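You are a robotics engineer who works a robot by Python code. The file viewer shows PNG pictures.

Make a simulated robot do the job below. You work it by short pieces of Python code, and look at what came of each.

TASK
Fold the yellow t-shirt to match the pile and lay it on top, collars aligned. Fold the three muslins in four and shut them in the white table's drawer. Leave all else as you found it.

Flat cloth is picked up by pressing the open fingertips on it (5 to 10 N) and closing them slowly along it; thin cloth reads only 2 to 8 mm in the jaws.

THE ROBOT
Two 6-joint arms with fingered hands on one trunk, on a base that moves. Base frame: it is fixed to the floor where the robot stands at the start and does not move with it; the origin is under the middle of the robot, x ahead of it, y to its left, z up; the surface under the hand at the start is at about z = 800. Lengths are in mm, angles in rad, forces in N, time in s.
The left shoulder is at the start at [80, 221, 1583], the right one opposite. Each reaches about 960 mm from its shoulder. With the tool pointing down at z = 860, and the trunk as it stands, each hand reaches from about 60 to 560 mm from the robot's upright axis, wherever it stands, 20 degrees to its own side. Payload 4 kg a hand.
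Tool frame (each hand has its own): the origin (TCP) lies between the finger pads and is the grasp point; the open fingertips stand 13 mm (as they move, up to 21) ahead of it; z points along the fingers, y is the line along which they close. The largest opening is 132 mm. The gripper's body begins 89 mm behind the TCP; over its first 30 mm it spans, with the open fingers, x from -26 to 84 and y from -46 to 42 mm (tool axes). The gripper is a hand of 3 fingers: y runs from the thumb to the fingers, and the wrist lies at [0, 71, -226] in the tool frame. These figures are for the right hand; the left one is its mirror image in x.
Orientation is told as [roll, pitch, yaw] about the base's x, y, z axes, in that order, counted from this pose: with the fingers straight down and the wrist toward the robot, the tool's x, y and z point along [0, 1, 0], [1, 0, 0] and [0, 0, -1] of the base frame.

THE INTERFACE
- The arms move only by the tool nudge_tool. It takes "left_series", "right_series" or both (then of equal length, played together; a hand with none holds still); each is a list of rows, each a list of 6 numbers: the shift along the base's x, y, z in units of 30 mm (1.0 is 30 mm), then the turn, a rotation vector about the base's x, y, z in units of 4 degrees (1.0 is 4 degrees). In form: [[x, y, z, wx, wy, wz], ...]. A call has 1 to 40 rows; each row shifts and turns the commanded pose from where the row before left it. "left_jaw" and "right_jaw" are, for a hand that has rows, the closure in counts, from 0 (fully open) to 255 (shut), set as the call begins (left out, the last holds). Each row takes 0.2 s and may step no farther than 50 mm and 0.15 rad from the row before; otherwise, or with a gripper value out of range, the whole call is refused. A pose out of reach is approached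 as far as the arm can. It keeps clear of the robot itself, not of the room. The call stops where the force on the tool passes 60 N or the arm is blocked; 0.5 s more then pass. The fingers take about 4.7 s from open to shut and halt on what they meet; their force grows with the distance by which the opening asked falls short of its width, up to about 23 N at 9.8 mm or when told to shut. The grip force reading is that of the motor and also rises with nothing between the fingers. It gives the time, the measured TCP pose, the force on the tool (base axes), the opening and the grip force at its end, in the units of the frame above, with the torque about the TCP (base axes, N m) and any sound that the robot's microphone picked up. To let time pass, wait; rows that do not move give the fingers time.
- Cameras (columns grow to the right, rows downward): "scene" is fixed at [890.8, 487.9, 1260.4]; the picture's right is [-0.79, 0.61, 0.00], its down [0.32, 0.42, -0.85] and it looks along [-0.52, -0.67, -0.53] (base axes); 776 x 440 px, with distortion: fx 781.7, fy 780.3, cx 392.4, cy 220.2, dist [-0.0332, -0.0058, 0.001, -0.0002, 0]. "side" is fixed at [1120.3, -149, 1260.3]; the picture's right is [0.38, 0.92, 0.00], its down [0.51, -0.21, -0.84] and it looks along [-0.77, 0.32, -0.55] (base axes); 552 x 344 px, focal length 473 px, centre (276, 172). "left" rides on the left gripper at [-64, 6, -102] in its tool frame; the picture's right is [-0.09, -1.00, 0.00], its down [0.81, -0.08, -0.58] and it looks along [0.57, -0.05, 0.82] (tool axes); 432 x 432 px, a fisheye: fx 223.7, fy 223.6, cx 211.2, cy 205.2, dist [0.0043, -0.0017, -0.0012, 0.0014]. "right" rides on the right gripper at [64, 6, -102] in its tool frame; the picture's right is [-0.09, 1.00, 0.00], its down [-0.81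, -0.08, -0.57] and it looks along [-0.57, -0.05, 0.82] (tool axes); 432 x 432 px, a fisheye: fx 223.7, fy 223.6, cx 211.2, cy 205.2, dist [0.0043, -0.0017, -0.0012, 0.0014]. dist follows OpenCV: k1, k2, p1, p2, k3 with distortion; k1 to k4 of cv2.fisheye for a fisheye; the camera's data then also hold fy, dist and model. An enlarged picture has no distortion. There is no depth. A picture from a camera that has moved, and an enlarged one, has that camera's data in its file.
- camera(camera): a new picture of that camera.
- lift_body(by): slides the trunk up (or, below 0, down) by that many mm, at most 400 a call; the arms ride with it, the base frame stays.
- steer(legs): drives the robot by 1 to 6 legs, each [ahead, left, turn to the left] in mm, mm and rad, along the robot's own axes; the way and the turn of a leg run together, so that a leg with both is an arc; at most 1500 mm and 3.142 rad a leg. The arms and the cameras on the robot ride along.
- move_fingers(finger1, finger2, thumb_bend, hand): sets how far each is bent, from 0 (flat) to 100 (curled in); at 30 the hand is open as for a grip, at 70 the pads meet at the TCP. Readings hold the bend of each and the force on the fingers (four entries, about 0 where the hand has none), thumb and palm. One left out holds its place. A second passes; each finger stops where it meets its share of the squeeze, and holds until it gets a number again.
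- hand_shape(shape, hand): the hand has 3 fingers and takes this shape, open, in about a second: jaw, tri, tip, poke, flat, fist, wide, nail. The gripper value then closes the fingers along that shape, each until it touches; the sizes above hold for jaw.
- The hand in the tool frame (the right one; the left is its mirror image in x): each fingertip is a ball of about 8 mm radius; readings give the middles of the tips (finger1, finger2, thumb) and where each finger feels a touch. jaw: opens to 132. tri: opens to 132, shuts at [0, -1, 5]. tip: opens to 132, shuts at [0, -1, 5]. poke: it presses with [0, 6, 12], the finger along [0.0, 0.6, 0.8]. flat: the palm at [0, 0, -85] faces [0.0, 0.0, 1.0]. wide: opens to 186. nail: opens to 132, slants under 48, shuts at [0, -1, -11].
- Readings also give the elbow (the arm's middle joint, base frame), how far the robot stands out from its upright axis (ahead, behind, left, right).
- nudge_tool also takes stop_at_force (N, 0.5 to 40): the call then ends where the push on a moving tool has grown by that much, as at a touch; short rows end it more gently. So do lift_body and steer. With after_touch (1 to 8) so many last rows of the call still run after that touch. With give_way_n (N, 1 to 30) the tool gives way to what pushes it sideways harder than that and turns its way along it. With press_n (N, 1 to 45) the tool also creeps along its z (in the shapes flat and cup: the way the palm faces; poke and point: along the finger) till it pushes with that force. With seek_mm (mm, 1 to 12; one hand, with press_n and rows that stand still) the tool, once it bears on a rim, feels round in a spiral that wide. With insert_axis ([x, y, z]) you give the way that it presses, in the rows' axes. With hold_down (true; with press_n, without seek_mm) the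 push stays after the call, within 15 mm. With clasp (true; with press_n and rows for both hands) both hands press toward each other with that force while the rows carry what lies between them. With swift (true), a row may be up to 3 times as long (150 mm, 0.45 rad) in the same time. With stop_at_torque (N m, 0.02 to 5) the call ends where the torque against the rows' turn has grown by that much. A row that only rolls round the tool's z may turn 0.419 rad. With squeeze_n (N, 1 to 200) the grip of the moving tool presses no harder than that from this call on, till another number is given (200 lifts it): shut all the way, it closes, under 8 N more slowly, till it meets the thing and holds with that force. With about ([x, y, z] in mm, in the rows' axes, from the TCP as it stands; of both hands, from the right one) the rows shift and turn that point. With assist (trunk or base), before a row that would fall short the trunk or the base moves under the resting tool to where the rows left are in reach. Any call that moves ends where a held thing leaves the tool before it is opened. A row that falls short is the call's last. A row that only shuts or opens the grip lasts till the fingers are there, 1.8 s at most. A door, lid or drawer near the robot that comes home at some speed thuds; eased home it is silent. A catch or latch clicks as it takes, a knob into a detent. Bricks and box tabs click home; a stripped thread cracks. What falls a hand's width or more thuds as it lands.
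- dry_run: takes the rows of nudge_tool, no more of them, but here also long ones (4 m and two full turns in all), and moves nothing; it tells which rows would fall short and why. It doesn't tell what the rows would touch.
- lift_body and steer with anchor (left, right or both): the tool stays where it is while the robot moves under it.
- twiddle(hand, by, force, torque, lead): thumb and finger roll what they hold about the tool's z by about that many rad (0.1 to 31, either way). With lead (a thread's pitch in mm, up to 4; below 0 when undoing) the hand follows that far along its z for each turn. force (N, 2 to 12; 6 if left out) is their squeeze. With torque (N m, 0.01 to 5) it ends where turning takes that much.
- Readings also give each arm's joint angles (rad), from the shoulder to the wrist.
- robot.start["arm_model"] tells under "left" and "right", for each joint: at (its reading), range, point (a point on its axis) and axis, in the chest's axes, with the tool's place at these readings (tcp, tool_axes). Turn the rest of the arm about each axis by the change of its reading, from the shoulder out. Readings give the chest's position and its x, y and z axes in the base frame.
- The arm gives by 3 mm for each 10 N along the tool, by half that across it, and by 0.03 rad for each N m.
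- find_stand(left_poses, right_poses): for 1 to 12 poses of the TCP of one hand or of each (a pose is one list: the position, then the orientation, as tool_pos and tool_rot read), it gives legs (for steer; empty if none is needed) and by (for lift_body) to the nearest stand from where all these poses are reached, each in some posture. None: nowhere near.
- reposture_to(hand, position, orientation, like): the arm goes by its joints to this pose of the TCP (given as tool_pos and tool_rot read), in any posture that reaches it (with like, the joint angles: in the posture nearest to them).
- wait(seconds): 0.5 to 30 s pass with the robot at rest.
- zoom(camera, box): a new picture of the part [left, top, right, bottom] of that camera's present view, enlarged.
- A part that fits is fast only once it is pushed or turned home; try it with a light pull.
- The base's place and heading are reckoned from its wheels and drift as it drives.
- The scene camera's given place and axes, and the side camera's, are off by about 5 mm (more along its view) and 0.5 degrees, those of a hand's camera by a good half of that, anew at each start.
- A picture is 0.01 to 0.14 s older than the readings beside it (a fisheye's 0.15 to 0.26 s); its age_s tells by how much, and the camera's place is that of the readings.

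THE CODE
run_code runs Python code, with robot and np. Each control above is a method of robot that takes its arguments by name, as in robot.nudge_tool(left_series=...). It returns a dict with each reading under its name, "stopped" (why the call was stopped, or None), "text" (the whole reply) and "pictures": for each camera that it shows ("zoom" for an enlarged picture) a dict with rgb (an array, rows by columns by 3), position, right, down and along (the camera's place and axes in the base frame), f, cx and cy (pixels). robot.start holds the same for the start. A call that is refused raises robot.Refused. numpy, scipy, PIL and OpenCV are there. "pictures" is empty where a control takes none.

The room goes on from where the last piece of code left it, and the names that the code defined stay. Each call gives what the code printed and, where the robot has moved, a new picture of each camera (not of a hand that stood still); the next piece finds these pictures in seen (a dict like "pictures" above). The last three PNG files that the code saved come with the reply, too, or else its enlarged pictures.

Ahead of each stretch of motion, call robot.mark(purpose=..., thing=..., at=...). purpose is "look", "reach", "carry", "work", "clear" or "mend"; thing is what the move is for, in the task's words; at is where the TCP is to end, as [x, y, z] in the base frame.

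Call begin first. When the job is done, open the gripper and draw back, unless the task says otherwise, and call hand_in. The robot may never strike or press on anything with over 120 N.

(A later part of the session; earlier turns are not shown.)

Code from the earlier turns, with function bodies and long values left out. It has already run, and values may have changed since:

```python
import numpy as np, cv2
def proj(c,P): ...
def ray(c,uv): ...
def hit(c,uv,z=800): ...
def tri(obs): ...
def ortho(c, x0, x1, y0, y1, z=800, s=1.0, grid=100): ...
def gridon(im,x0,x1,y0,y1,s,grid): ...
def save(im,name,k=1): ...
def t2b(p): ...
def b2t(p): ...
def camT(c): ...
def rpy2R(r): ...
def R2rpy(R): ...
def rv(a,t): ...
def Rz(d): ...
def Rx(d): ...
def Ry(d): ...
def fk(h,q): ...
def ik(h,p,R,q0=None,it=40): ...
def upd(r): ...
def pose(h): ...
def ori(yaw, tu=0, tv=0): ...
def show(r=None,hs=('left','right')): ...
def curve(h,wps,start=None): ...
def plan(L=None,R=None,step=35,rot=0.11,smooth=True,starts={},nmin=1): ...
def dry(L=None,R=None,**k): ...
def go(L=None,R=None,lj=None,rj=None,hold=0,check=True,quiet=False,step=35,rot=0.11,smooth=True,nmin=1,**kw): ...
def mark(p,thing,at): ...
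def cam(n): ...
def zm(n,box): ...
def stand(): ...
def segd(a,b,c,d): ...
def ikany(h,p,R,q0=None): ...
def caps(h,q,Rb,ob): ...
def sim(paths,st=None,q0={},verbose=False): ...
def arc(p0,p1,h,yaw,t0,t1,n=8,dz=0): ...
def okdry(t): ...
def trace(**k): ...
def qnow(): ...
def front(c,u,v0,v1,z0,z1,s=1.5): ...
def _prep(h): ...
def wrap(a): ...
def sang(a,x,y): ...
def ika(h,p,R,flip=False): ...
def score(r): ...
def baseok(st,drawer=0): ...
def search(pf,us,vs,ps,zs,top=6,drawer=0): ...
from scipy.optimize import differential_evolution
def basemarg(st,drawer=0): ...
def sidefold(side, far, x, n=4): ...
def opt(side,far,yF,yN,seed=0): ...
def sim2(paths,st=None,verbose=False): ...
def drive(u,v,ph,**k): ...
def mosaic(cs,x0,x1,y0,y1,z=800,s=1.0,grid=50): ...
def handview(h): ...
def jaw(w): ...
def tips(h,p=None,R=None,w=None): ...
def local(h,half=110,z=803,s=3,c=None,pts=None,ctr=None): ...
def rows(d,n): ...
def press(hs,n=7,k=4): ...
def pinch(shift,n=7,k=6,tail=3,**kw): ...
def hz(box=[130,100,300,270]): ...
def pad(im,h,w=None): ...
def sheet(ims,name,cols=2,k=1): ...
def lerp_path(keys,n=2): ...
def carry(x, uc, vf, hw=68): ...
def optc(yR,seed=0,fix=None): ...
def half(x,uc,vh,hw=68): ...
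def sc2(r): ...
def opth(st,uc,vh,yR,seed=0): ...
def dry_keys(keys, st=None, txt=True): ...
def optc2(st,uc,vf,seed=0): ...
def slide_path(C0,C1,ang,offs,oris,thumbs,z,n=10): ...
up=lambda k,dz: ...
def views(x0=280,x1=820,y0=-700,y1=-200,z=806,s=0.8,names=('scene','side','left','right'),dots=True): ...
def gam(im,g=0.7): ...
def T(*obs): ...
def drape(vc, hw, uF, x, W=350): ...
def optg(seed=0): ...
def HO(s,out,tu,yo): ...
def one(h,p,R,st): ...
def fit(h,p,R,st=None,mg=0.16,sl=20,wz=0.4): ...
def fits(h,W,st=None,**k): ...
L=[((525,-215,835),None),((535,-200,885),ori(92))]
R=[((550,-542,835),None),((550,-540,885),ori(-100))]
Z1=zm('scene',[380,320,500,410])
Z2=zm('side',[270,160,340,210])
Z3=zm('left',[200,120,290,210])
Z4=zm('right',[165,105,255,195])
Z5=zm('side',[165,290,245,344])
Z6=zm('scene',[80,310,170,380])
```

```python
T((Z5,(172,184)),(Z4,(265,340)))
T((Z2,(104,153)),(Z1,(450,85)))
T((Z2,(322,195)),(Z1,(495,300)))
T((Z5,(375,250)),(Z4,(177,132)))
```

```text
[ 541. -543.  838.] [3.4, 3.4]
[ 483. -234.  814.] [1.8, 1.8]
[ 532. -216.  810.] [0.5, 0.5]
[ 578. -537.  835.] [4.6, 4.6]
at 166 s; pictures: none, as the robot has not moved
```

```python
print(hit(Z4,(265,340),811).round(),hit(Z5,(172,184),811).round())
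mark('mend','green muslin, stroke the curled edge open',(590,-230,820))
L=[((470,-225,862),ori(90)),((448,-245,835),None),((455,-246,819.5),None)]
R=[((505,-525,862),ori(-90)),((482,-517,835),None),((490,-517,819.5),None)]
plan(L,R); print(sim2(trace()))
r=go(L,R,lj=jaw(16),rj=jaw(16),step=22,quiet=True)
L=[((530,-240,819.5),None),((600,-230,820),None),((606,-228,870),None)]
R=[((560,-519,819.5),None),((618,-523,820),ori(-96,-6,0)),((615,-523,870),None)]
plan(L,R); print(sim2(trace()))
r=go(L,R,step=14)
sheet([zm('scene',[60,230,520,440]),zm('side',[100,150,360,344])]+views(330,650,-620,-150,z=804,s=1.6,names=('scene','left')),'o.png')
```

```text
[ 524. -541.  811.] [ 529. -528.  811.]
{'slack': 110, 'marg': 0.2, 'gap': 177, 'body': 57, 'vmin': -671, 'zlow': 886}
{'slack': 37, 'marg': 0.28, 'gap': 178, 'body': 57, 'vmin': -655, 'zlow': 886}
l [ 604.9 -228.6  870.1] rpy [-0. -0. 90.] F [0.7 1.  0. ] w 15.9 g 0.0 ff [0.0, 0.1, 0.1, 0.0, 0.0]
r [ 614.8 -522.9  870.8] rpy [  6.   0. -96.] F [-0.5  0.5  0. ] w 16.4 g 0.2 ff [0.1, 0.0, 0.0, 0.1, 0.1]
t 172.3 base [  16. -221.] -5.3 chest z 1469.6
at 172 s; pictures: scene, right, left, side, o.png
```

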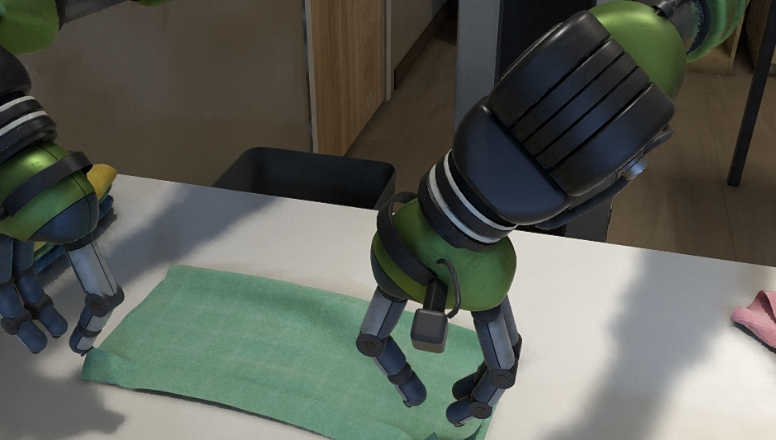

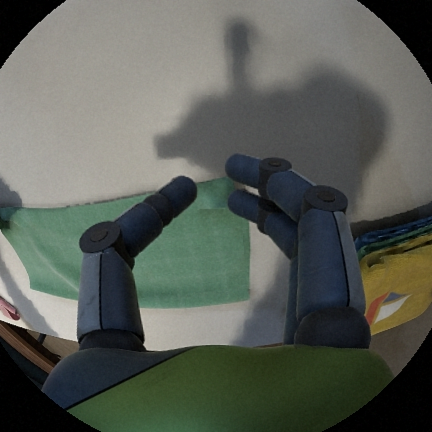

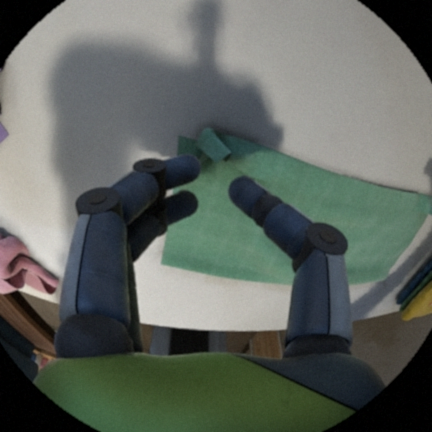

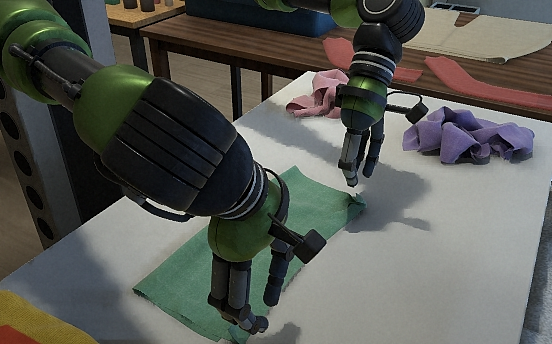

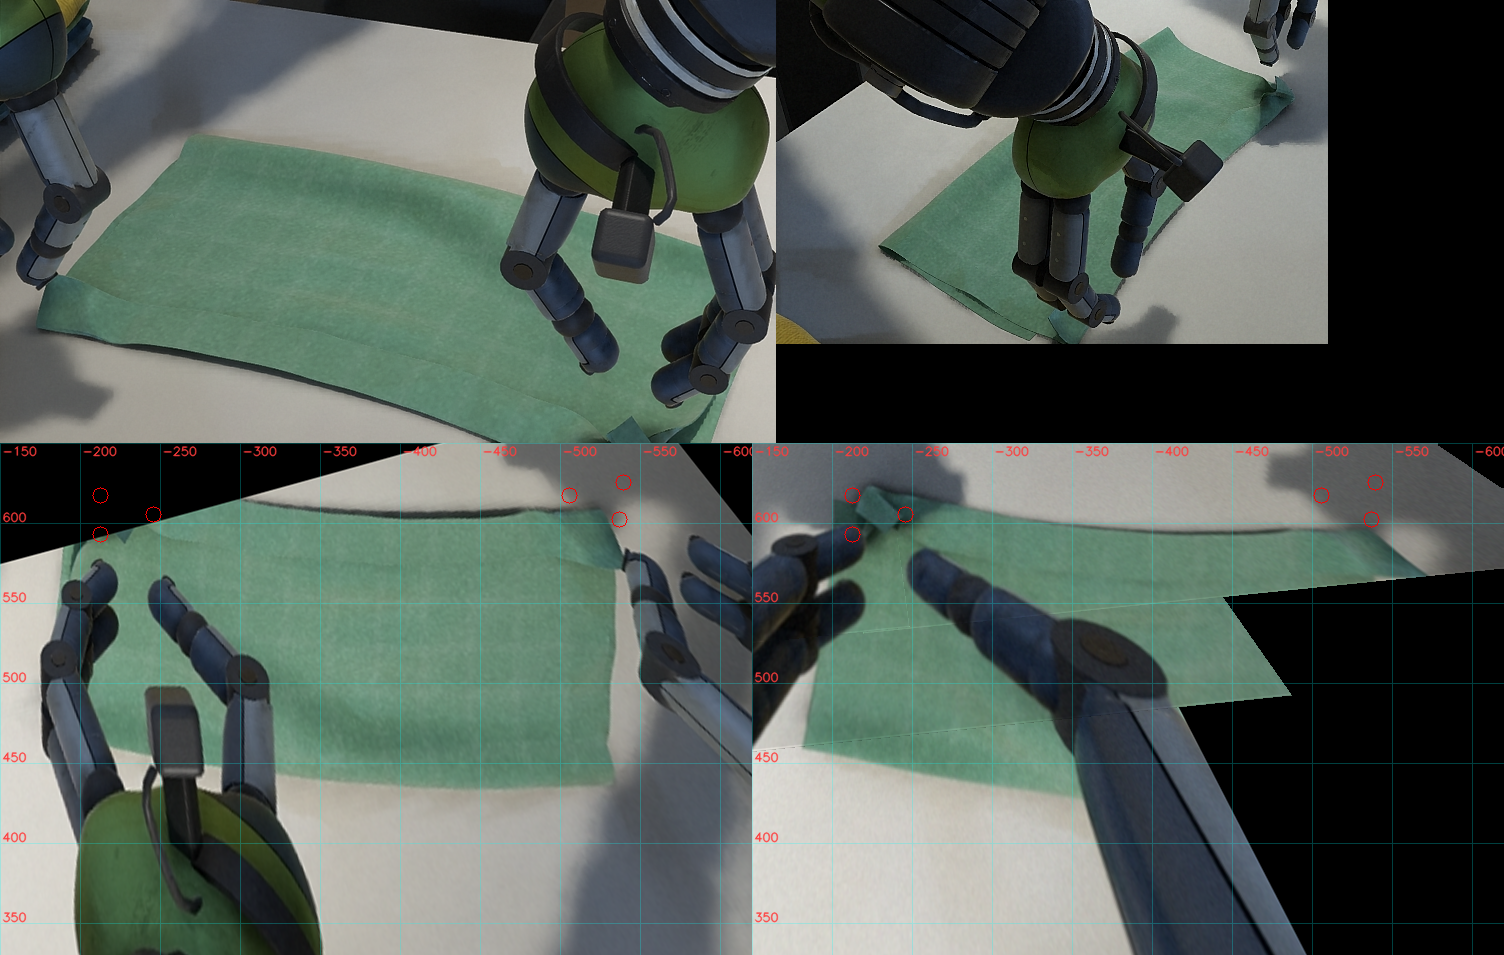

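```python
Z1=zm('left',[160,110,260,210]);Z2=zm('side',[320,175,385,230]);Z3=zm('right',[180,150,280,250])
sheet([Z1,Z2,Z3],'z.png',3,1.2)
sheet([mosaic(handview(h)[::-1]+[zm(h,[130,180,330,340])],380,680,y0,y0+260,803,2.4) for h,y0 in (('left',-390),('right',-610))],'o.png')
```

```text
at 172 s; pictures: z.png, o.png
```

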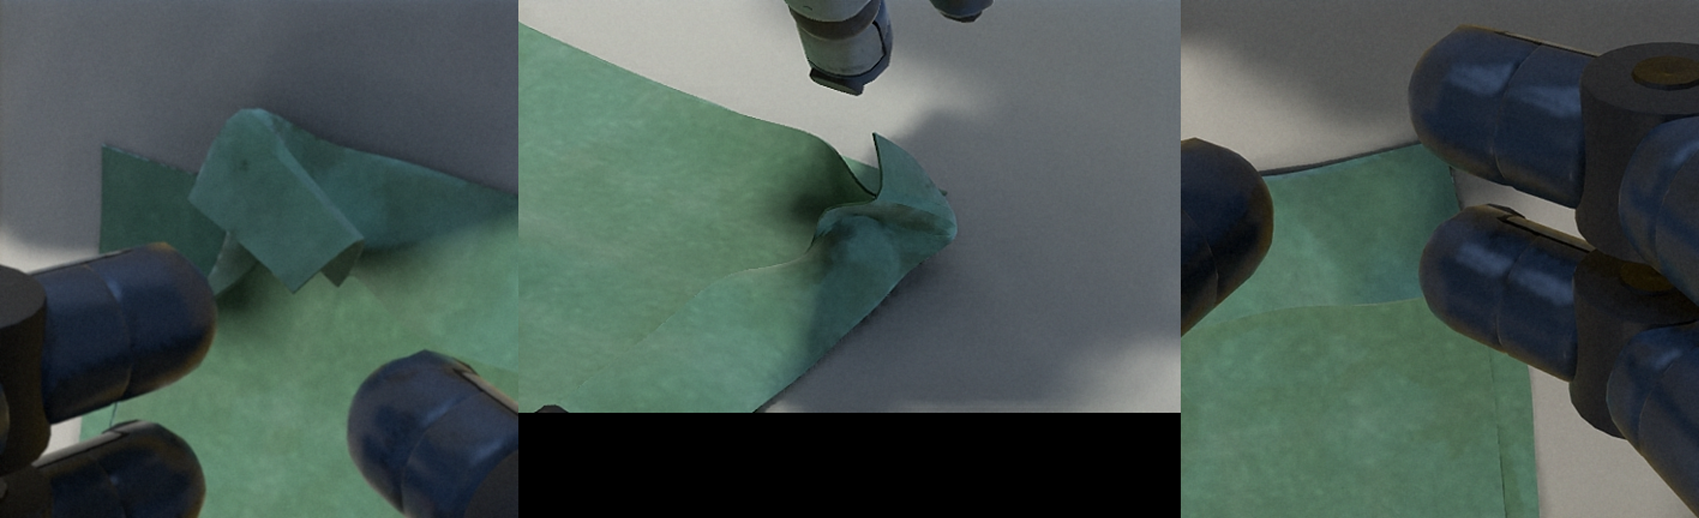

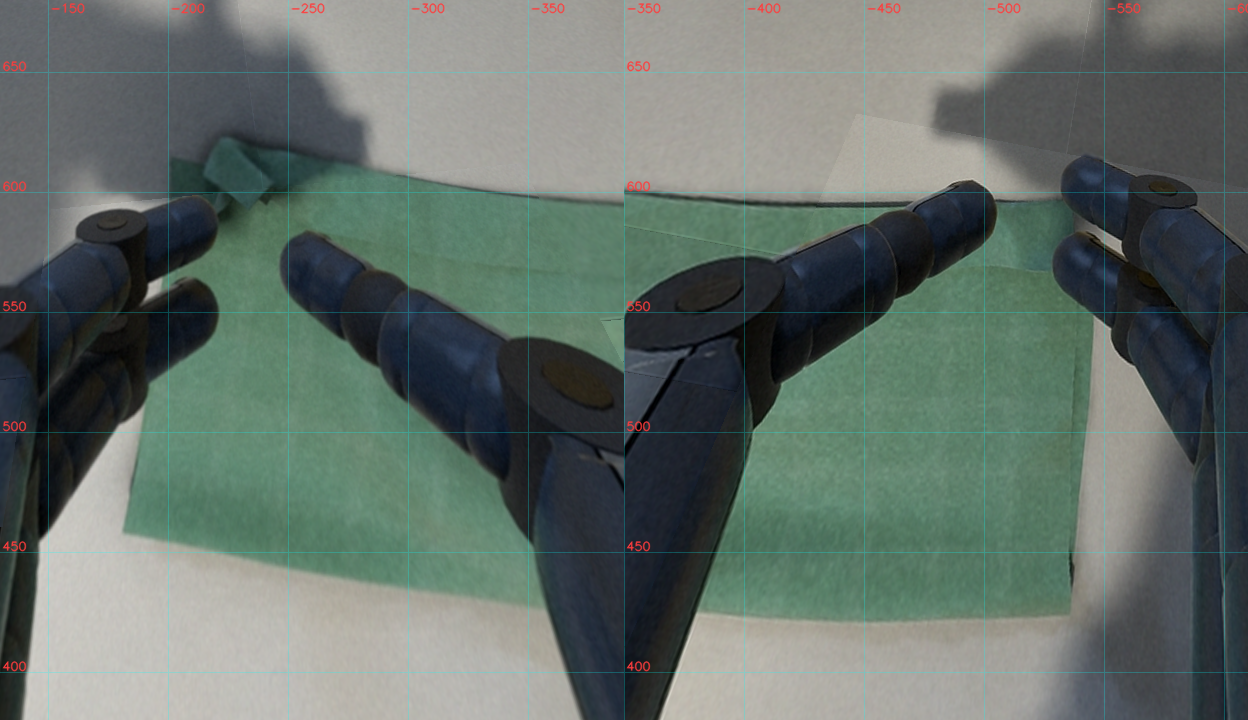

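```python
def fold2(x,F0,F1,N0,N1,far='left',h=140,n=4):
    o={}; sg=np.sign(F1[1]-F0[1]); near='right' if far=='left' else 'left'
    for hh,a,b,y in ((far,F0,F1,x[:4]),(near,N0,N1,x[4:])):
        A=arc(a,b,h,0,(0,0),(0,0),n)
        o[hh]=[(p,ori(y[0]+(y[1]-y[0])*i/n,y[2]*min(1,2*i/n),sg*y[3]*i/n)) for i,(p,_) in enumerate(A)]
    return o
def optf(F0,F1,N0,N1,far='left',yF=90,yN=-90,stb=None,seed=0,it=35,tilt=45):
    def f(z):
        st=z[:4]; x=z[4:]; r=sim2(fold2(x,F0,F1,N0,N1,far),st); r['gap']+=25
        return -min(sc2(r),1+basemarg(st)/30)+0.004*(abs(x[0]-yF)+abs(x[4]-yN))+0.003*(abs(x[1]-yF)+abs(x[5]-yN)+abs(x[2])+abs(x[6]))+0.006*(2*tilt-x[3]-x[7])
    hb=lambda y:[(y-30,y+30),(y-40,y+40),(-25,25),(0,tilt)]
    r=differential_evolution(f,stb+hb(yF)+hb(yN),popsize=4,maxiter=it,seed=seed,polish=False,tol=0); z=r.x
    print(far,round(r.fun,2),z.round().astype(int).tolist(),sim2(fold2(z[4:],F0,F1,N0,N1,far),z[:4]),round(basemarg(z[:4]))); return z
a=((598,-222,816),(580,-522,828),(478,-205,816),(443,-520,828))
z1=optf(*a,'left',90,-90,[(0,150),(-380,-200),(-45,10),(1400,1520)])
z2=optf(*a,'right',-90,90,[(0,150),(-380,-200),(-20,30),(1400,1520)])
```

```text
left -0.3 [105, -323, -22, 1433, 88, 97, 2, 37, -61, -94, -9, 41] {'slack': 49, 'marg': 0.13, 'gap': -5, 'body': 38, 'vmin': -782, 'zlow': 866} 36
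right -0.72 [148, -357, -5, 1503, -90, -92, 0, 41, 117, 91, -2, 23] {'slack': 40, 'marg': 0.21, 'gap': 10, 'body': 32, 'vmin': -786, 'zlow': 866} 12
at 172 s; pictures: none, as the robot has not moved
```

```python
z2=optf(*a,'right',-90,90,[(60,150),(-335,-250),(-20,20),(1469,1470)],it=50)
z3=optf(*a,'right',-90,90,[(60,150),(-335,-250),(-20,20),(1469,1470)],it=50,seed=3)
```

```text
right -0.71 [134, -335, -8, 1469, -90, -97, 0, 44, 118, 92, 1, 21] {'slack': 44, 'marg': 0.19, 'gap': 10, 'body': 37, 'vmin': -791, 'zlow': 863} 14
right -0.7 [142, -320, -11, 1470, -89, -99, 1, 44, 118, 87, -1, 21] {'slack': 37, 'marg': 0.18, 'gap': 10, 'body': 38, 'vmin': -792, 'zlow': 862} 32
at 172 s; pictures: none, as the robot has not moved
```

```python
mark('reach','green muslin, corners of its left end',(598,-222,850))
r=drive(138,-318,-10)
L=[((560,-250,890),ori(105)),((478,-203,850),ori(112))]
R=[((660,-480,890),ori(-93)),((598,-222,850),ori(-94))]
plan(L,R); print(sim2(trace()))
r=go(L,R,lj=jaw(22),rj=jaw(26))
sheet([local('left'),local('right')],'o.png')
```

```text
l [ 724.9 -375.5  869.6] rpy [ 0. -0. 85.] F [0.4 1.1 0.6] w 15.9 g 0.1 ff [0.1, 0.0, 0.0, 0.0, 0.0]
r [ 709.3 -669.6  869.8] rpy [   6.    1. -101.] F [-0.7  0.6 -0.1] w 16.4 g 0.0 ff [0.0, 0.0, 0.0, 0.1, 0.0]
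t 174.2 base [ 135. -316.] -10.1 chest z 1469.5 
{'slack': 67, 'marg': 0.37, 'gap': 5, 'body': 39, 'vmin': -799, 'zlow': 917}
l [ 477.1 -201.7  850.6] rpy [ -0.   0. 112.] F [0.8 0.5 0.7] w 21.8 g 0.1 ff [0.1, 0.0, 0.1, 0.0, 0.0]
r [ 597.3 -221.   851.6] rpy [  0.  -0. -94.] F [-0.4 -0.1  0.1] w 26.0 g 0.0 ff [0.1, 0.1, 0.1, 0.1, 0.0]
t 178.3 base [ 135. -316.] -10.1 chest z 1469.5
at 178 s; pictures: scene, right, left, side, o.png
```

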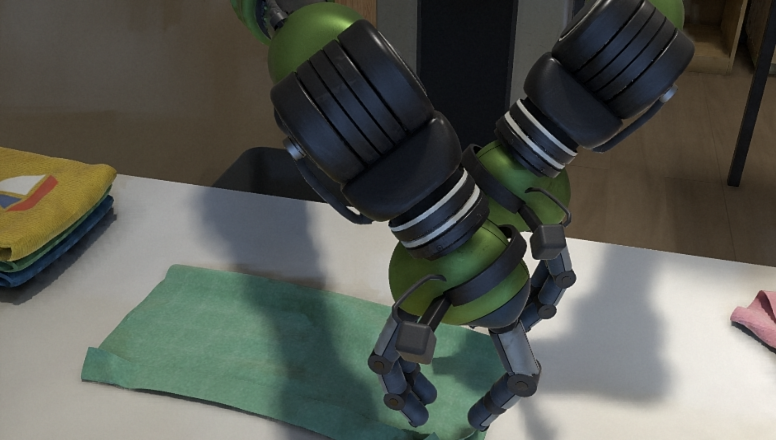

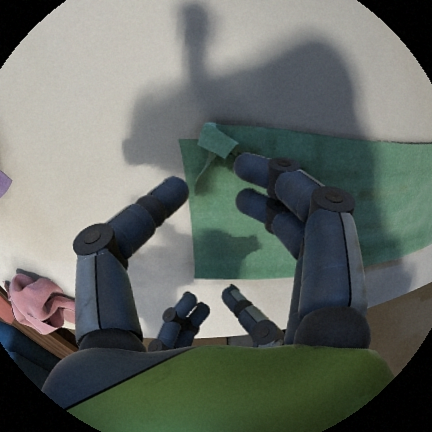

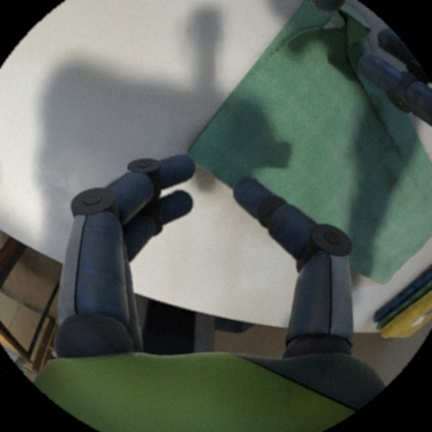

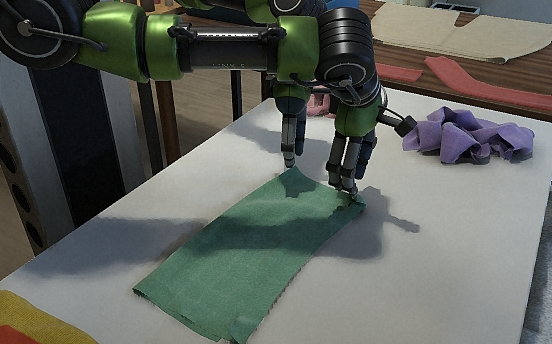

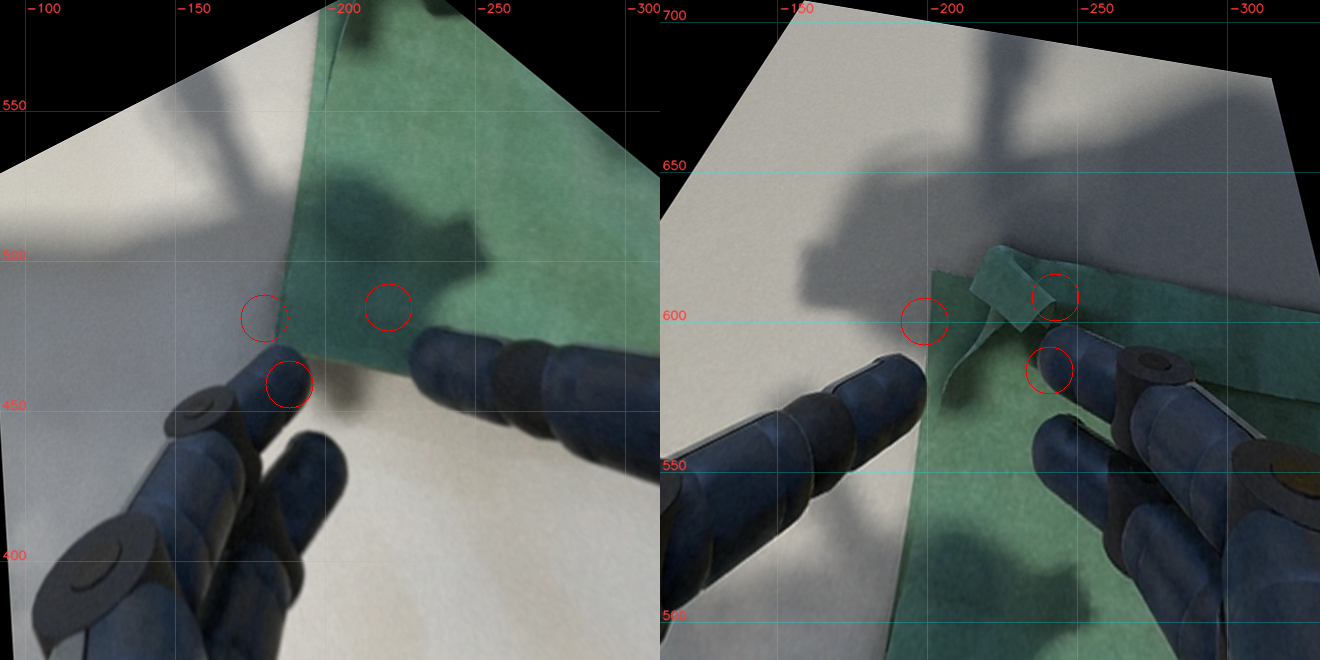

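```python
r=go([((481,-206,819),ori(108))],[((601,-226,819),ori(-94))],step=14,quiet=True)
r=press(['left','right'],n=6,k=4); show()
mark('work','green muslin, fold it in four',(570,-518,826))
r=pinch({'left':(3,-11,0),'right':(-1,-13,0)},n=6,k=3,tail=5); show()
L=[((480,-245,875),ori(108,0,-3)),((472,-300,925),ori(105,0,-7)),((464,-365,940),ori(102,0,-12))]
R=[((597,-262,875),ori(-94,0,-6)),((591,-312,925),ori(-95,0,-14)),((584,-370,940),ori(-96,0,-22))]
plan(L,R); print(sim2(trace()))
r=go(L,R,step=22)
save(hz([100,60,330,290]),'z.png',1.2)
```

```text
l [ 481.9 -206.   815.4] rpy [  0.  -0. 108.] F [-0.3  0.6  5.6] w 22.1 g 0.1 ff [0.1, 0.0, 0.0, 0.1, 0.1]
r [ 600.6 -226.3  815.6] rpy [ -0.   0. -94.] F [-1.  -0.9  5.1] w 26.8 g 0.1 ff [0.0, 0.0, 0.1, 0.0, 0.1]
t 180.7 base [ 135. -316.] -10.1 chest z 1469.7 
l [ 485.4 -216.6  815.5] rpy [  0.  -0. 108.] F [0.9 1.2 4.5] w 0.0 g 23.1 ff [0.1, 0.0, 0.0, 0.0, 0.0]
r [ 599.7 -238.8  815.3] rpy [ -0.   0. -94.] F [-1.7  0.6  4.3] w 0.0 g 22.9 ff [0.0, 0.0, 0.0, 0.0, 0.0]
t 182.8 base [ 135. -316.] -10.1 chest z 1469.5 
{'slack': 74, 'marg': 0.35, 'gap': -2, 'body': 46, 'vmin': -602, 'zlow': 882}
l [ 462.8 -364.8  937.3] rpy [ -3. -12. 102.] F [0.4 0.5 0.3] w 0.0 g 2.6 ff [0.0, 0.1, 0.0, 0.0, 0.0]
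r [ 584.1 -370.8  938.8] rpy [ -2.  22. -96.] F [-1.3  0.8 -1.3] w 0.0 g 23.5 ff [0.1, 0.0, 0.0, 0.0, 0.1]
t 186.2 base [ 135. -316.] -10.1 chest z 1469.6
at 186 s; pictures: scene, right, left, side, z.png
```

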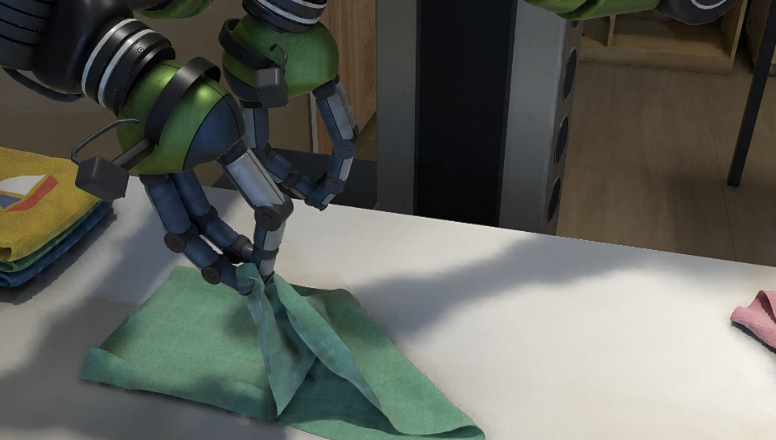

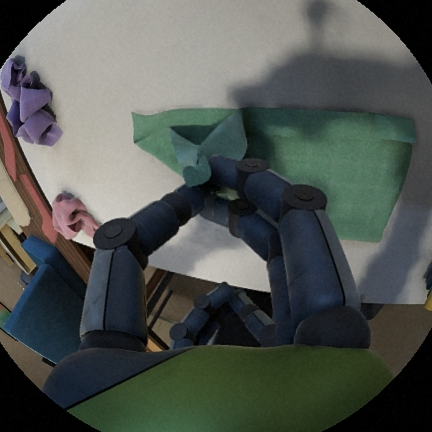

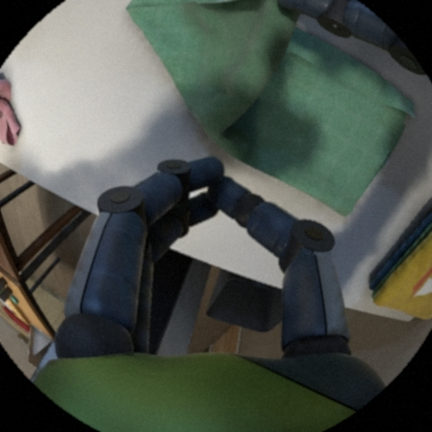

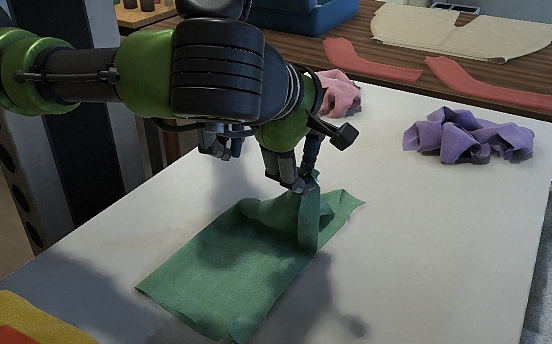

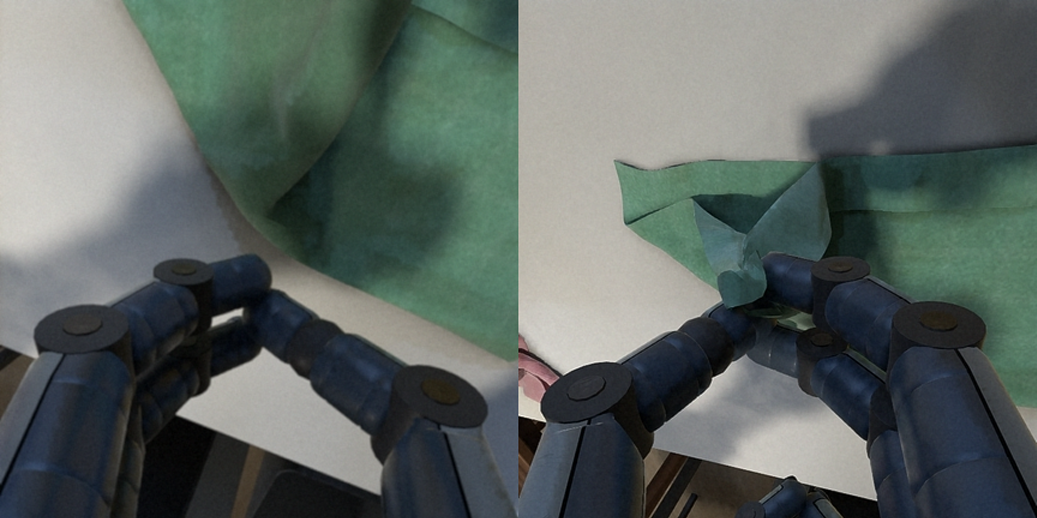

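```python
Z1=zm('scene',[220,250,500,440]);Z2=zm('side',[210,160,380,290]);Z3=zm('left',[120,0,340,180]);Z4=zm('right',[120,90,290,260])
sheet([Z1,Z2,Z3,Z4],'z.png',2,1.2)
```

```text
at 186 s; pictures: z.png
```

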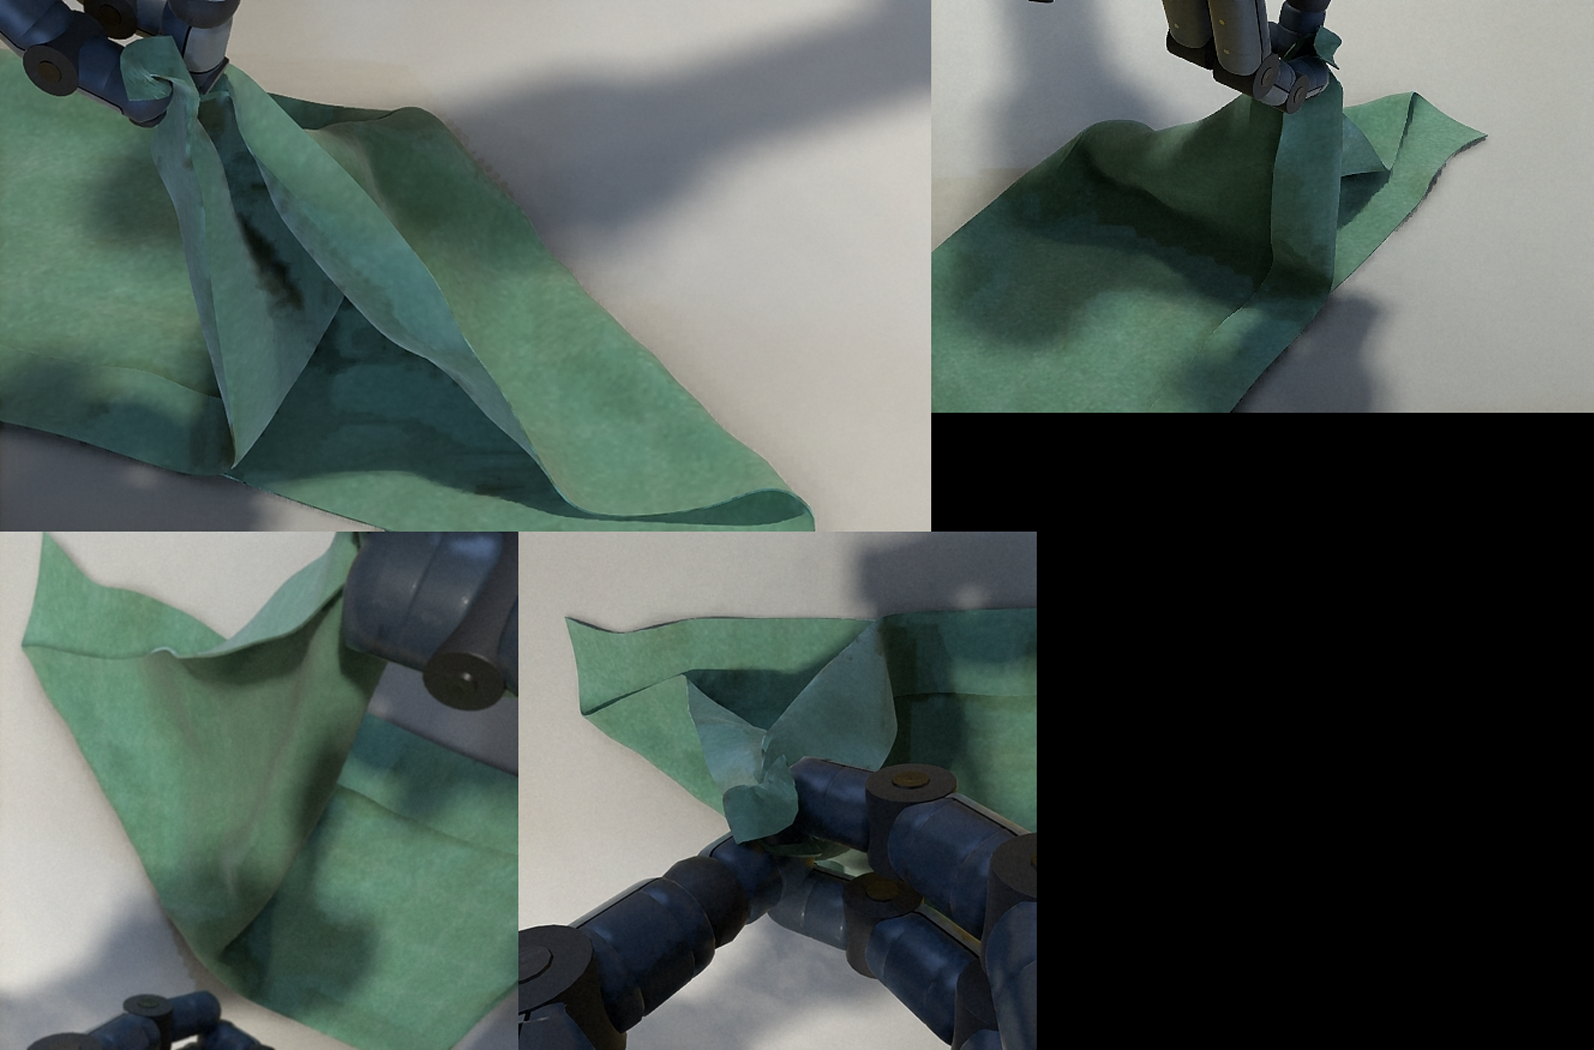

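```python
mark('mend','green muslin, free corner',(599,-230,850))
L=[((500,-260,935),ori(98,0,-3)),((597,-229,850),ori(92))]
R=[((582,-385,937),None),((580,-395,930),None)]
plan(L,R); print(sim2(trace()))
r=go(L,R,lj=jaw(32),step=25)
sheet([local('left'),zm('left',[120,60,330,270])],'o.png')
```

```text
{'slack': 186, 'marg': 0.35, 'gap': -1, 'body': 47, 'vmin': -606, 'zlow': 917}
l [ 596.7 -229.3  850. ] rpy [ 0. -0. 92.] F [0.6 0.6 0.2] w 32.0 g 0.0 ff [0.0, 0.1, 0.0, 0.1, 0.0]
r [ 580.2 -395.2  930. ] rpy [ -2.  22. -96.] F [-1.2  0.5 -0.7] w 0.0 g 23.3 ff [0.0, 0.0, 0.0, 0.0, 0.0]
t 189.3 base [ 135. -316.] -10.1 chest z 1469.6
at 189 s; pictures: scene, right, left, side, o.png
```

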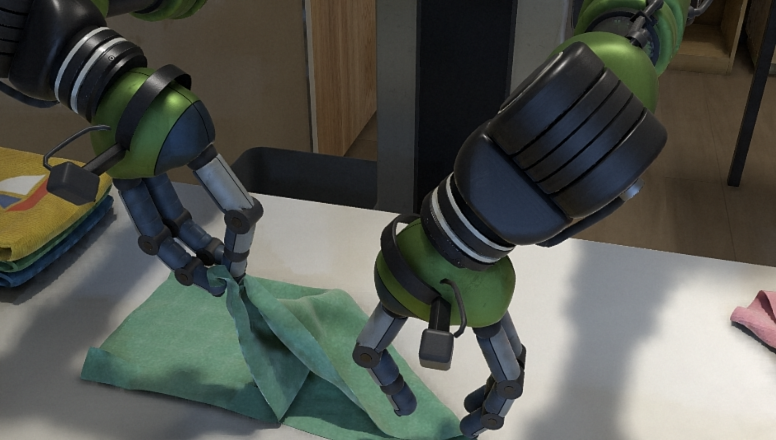

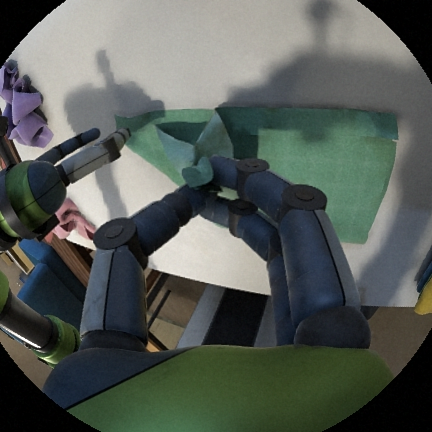

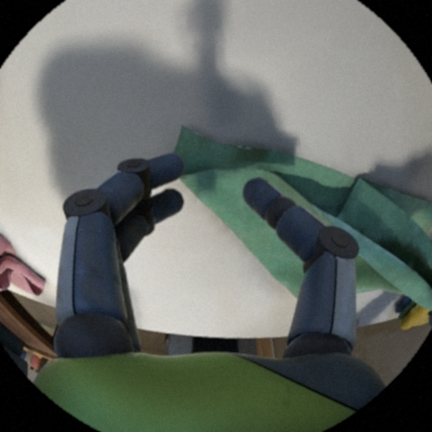

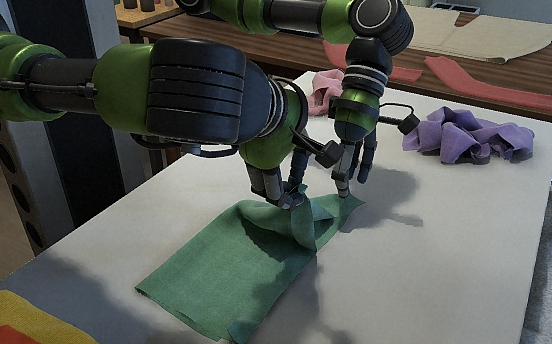

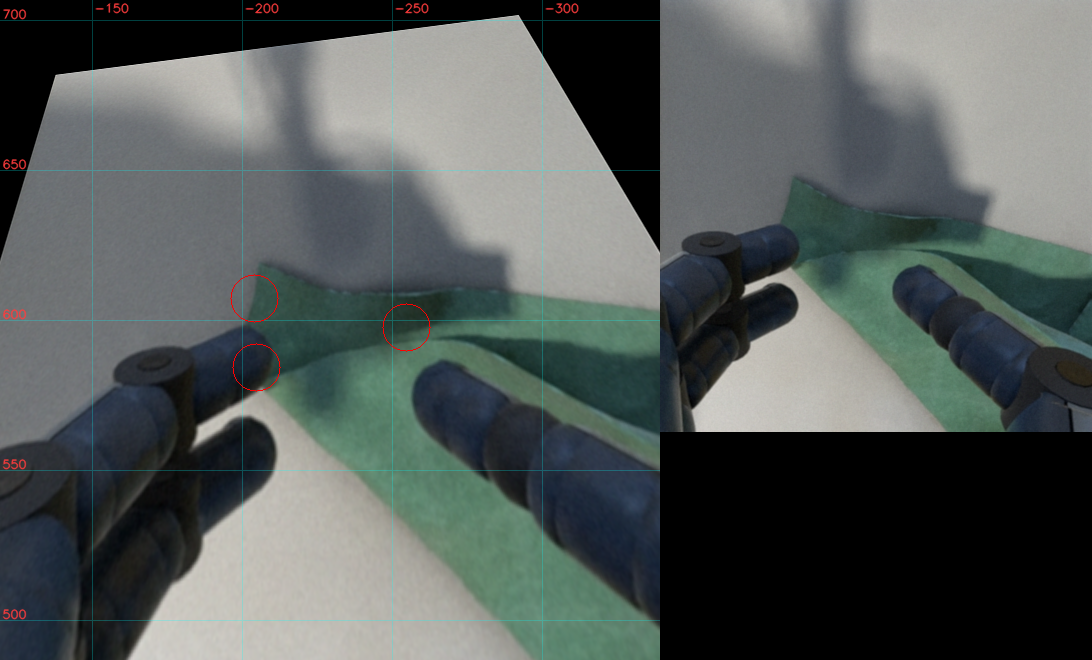

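```python
r=go(R=[((535,-400,975),ori(-110,-5,-18))],step=18)
sheet([local('left'),zm('scene',[220,250,500,440])],'o.png')
```

```text
l [ 596.6 -229.6  850.5] rpy [ 0. -0. 92.] F [0.4 0.4 0.2] w 32.0 g 0.0 ff [0.0, 0.1, 0.0, 0.0, 0.1]
r [ 534.7 -399.8  974.5] rpy [  -2.   19. -111.] F [-1.1  0.4 -0.9] w 0.0 g 23.4 ff [0.0, 0.0, 0.1, 0.0, 0.0]
t 190.8 base [ 135. -316.] -10.1 chest z 1469.6
at 191 s; pictures: scene, right, side, o.png
```

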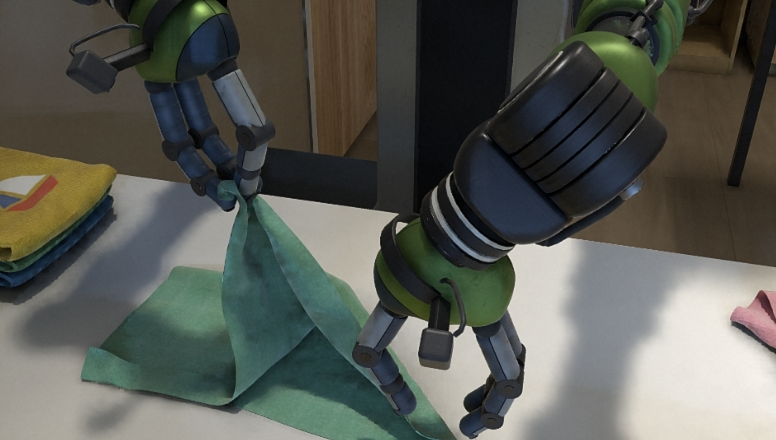

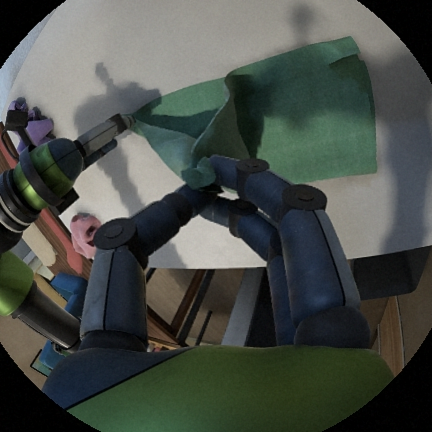

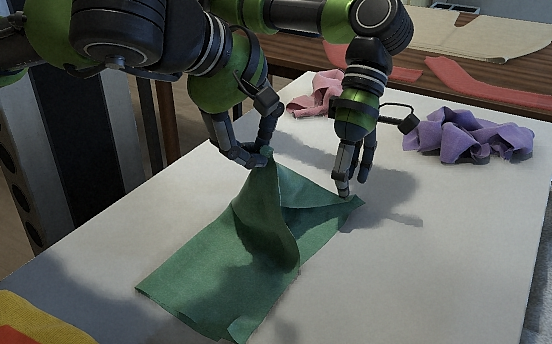

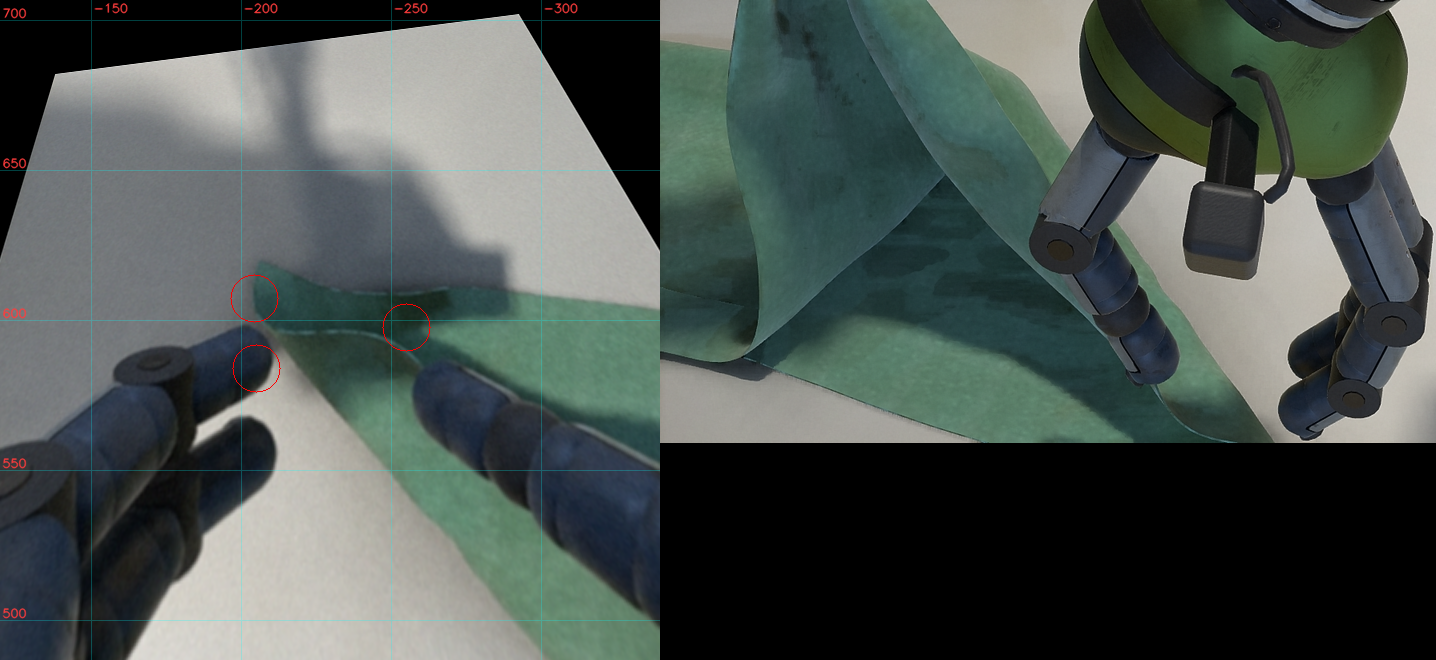

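```python
R=fits('right',[((460,-345,975),ori(-120,0,-15)),((405,-285,965),ori(-125,0,-15))])
plan(R=R); tr=trace(); tr['left']=[pose('left')]*len(tr['right']); print(sim2(tr))
r=go(R=R,step=22)
sheet([local('left'),zm('scene',[220,200,560,440])],'o.png')
```

```text
{'slack': 196, 'marg': 0.16, 'gap': 82, 'body': 49, 'vmin': -662, 'zlow': 917}
l [ 596.7 -229.5  850.5] rpy [ 0. -0. 92.] F [0.4 0.6 0.4] w 32.0 g 0.2 ff [0.0, 0.0, 0.0, 0.1, 0.0]
r [ 405.5 -284.7  965.2] rpy [  -8.   12. -126.] F [-0.7  0.  -0.7] w 0.0 g 22.4 ff [0.1, 0.0, 0.0, 0.0, 0.0]
t 193.3 base [ 135. -316.] -10.1 chest z 1469.6
at 194 s; pictures: scene, right, side, o.png
```

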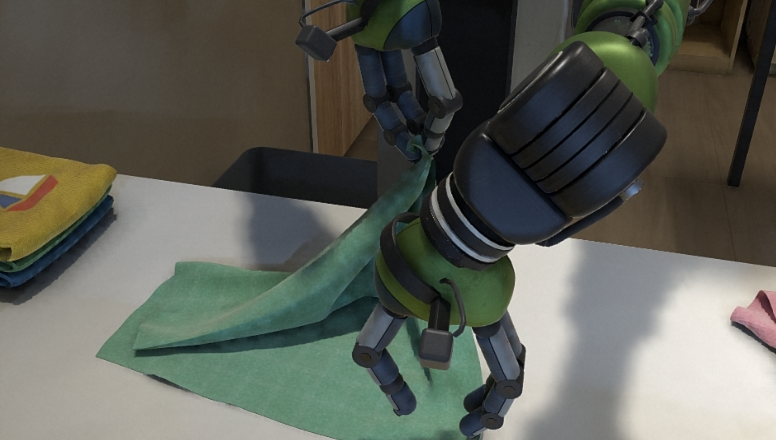

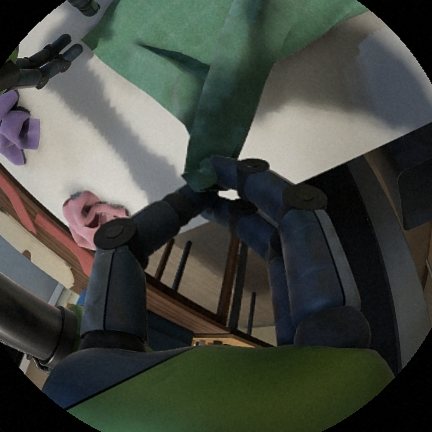

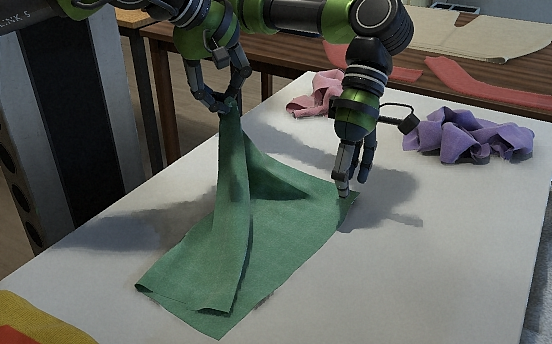

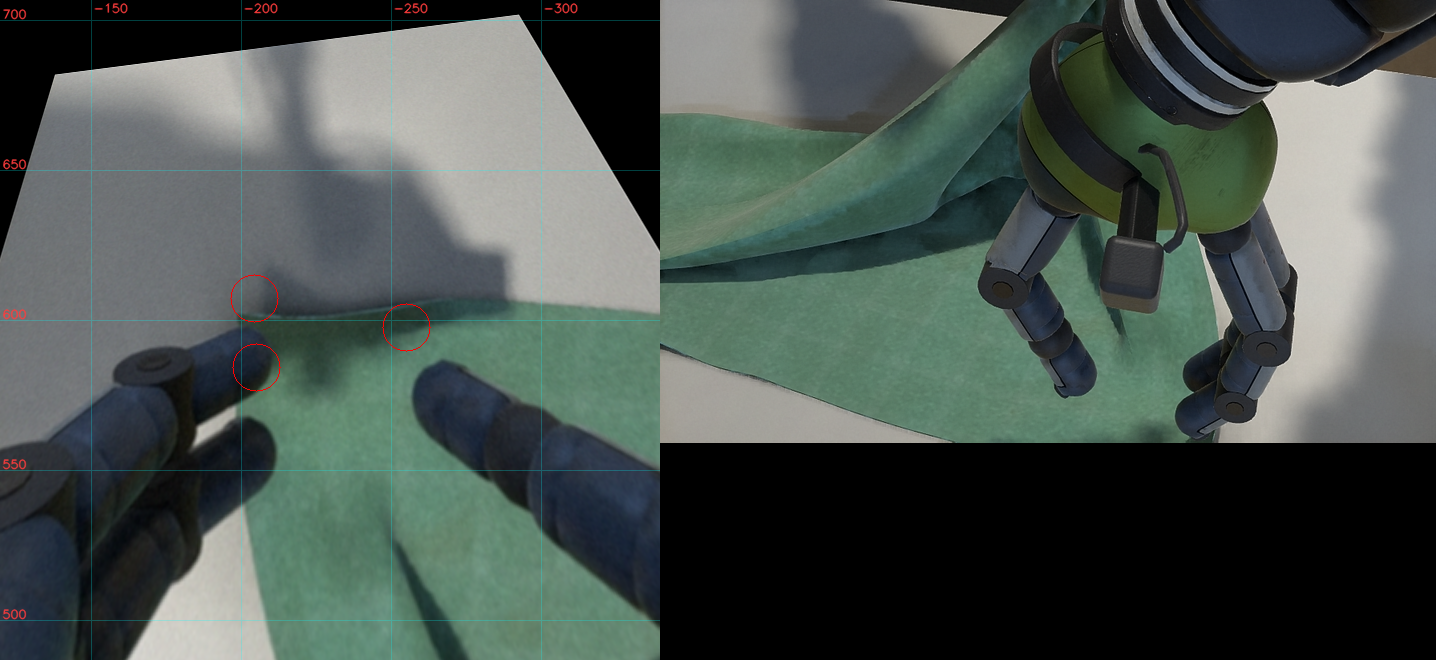

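```python
r=go(L=[((585,-228,832),ori(90)),((584,-228,819),None)],step=14,quiet=True)
r=press(['left'],n=7,k=4); r=pinch({'left':(0,-8,0)},n=7,k=3,tail=6); show(hs=['left'])
r=go(L=[((582,-238,875),ori(100))],step=20)
sheet([zm('left',[130,100,300,270]),zm('side',[270,120,400,230])],'z.png',2)
```

```text
l [ 584.5 -237.2  815.4] rpy [-0.  0. 90.] F [ 0.6 -0.4  6.7] w 0.0 g 22.9 ff [0.0, 0.0, 0.0, 0.1, 0.0]
t 198.2 base [ 135. -316.] -10.1 chest z 1469.6 
l [ 581.6 -236.8  872.7] rpy [  0.  -0. 100.] F [0.2 0.8 0.2] w 0.0 g 23.6 ff [0.1, 0.0, 0.0, 0.0, 0.2]
r [ 405.3 -285.   965.4] rpy [  -9.   12. -126.] F [-1.1 -0.  -0.4] w 0.0 g 23.5 ff [0.0, 0.0, 0.0, 0.1, 0.1]
t 199.5 base [ 135. -316.] -10.1 chest z 1469.6
at 200 s; pictures: scene, left, side, z.png
```

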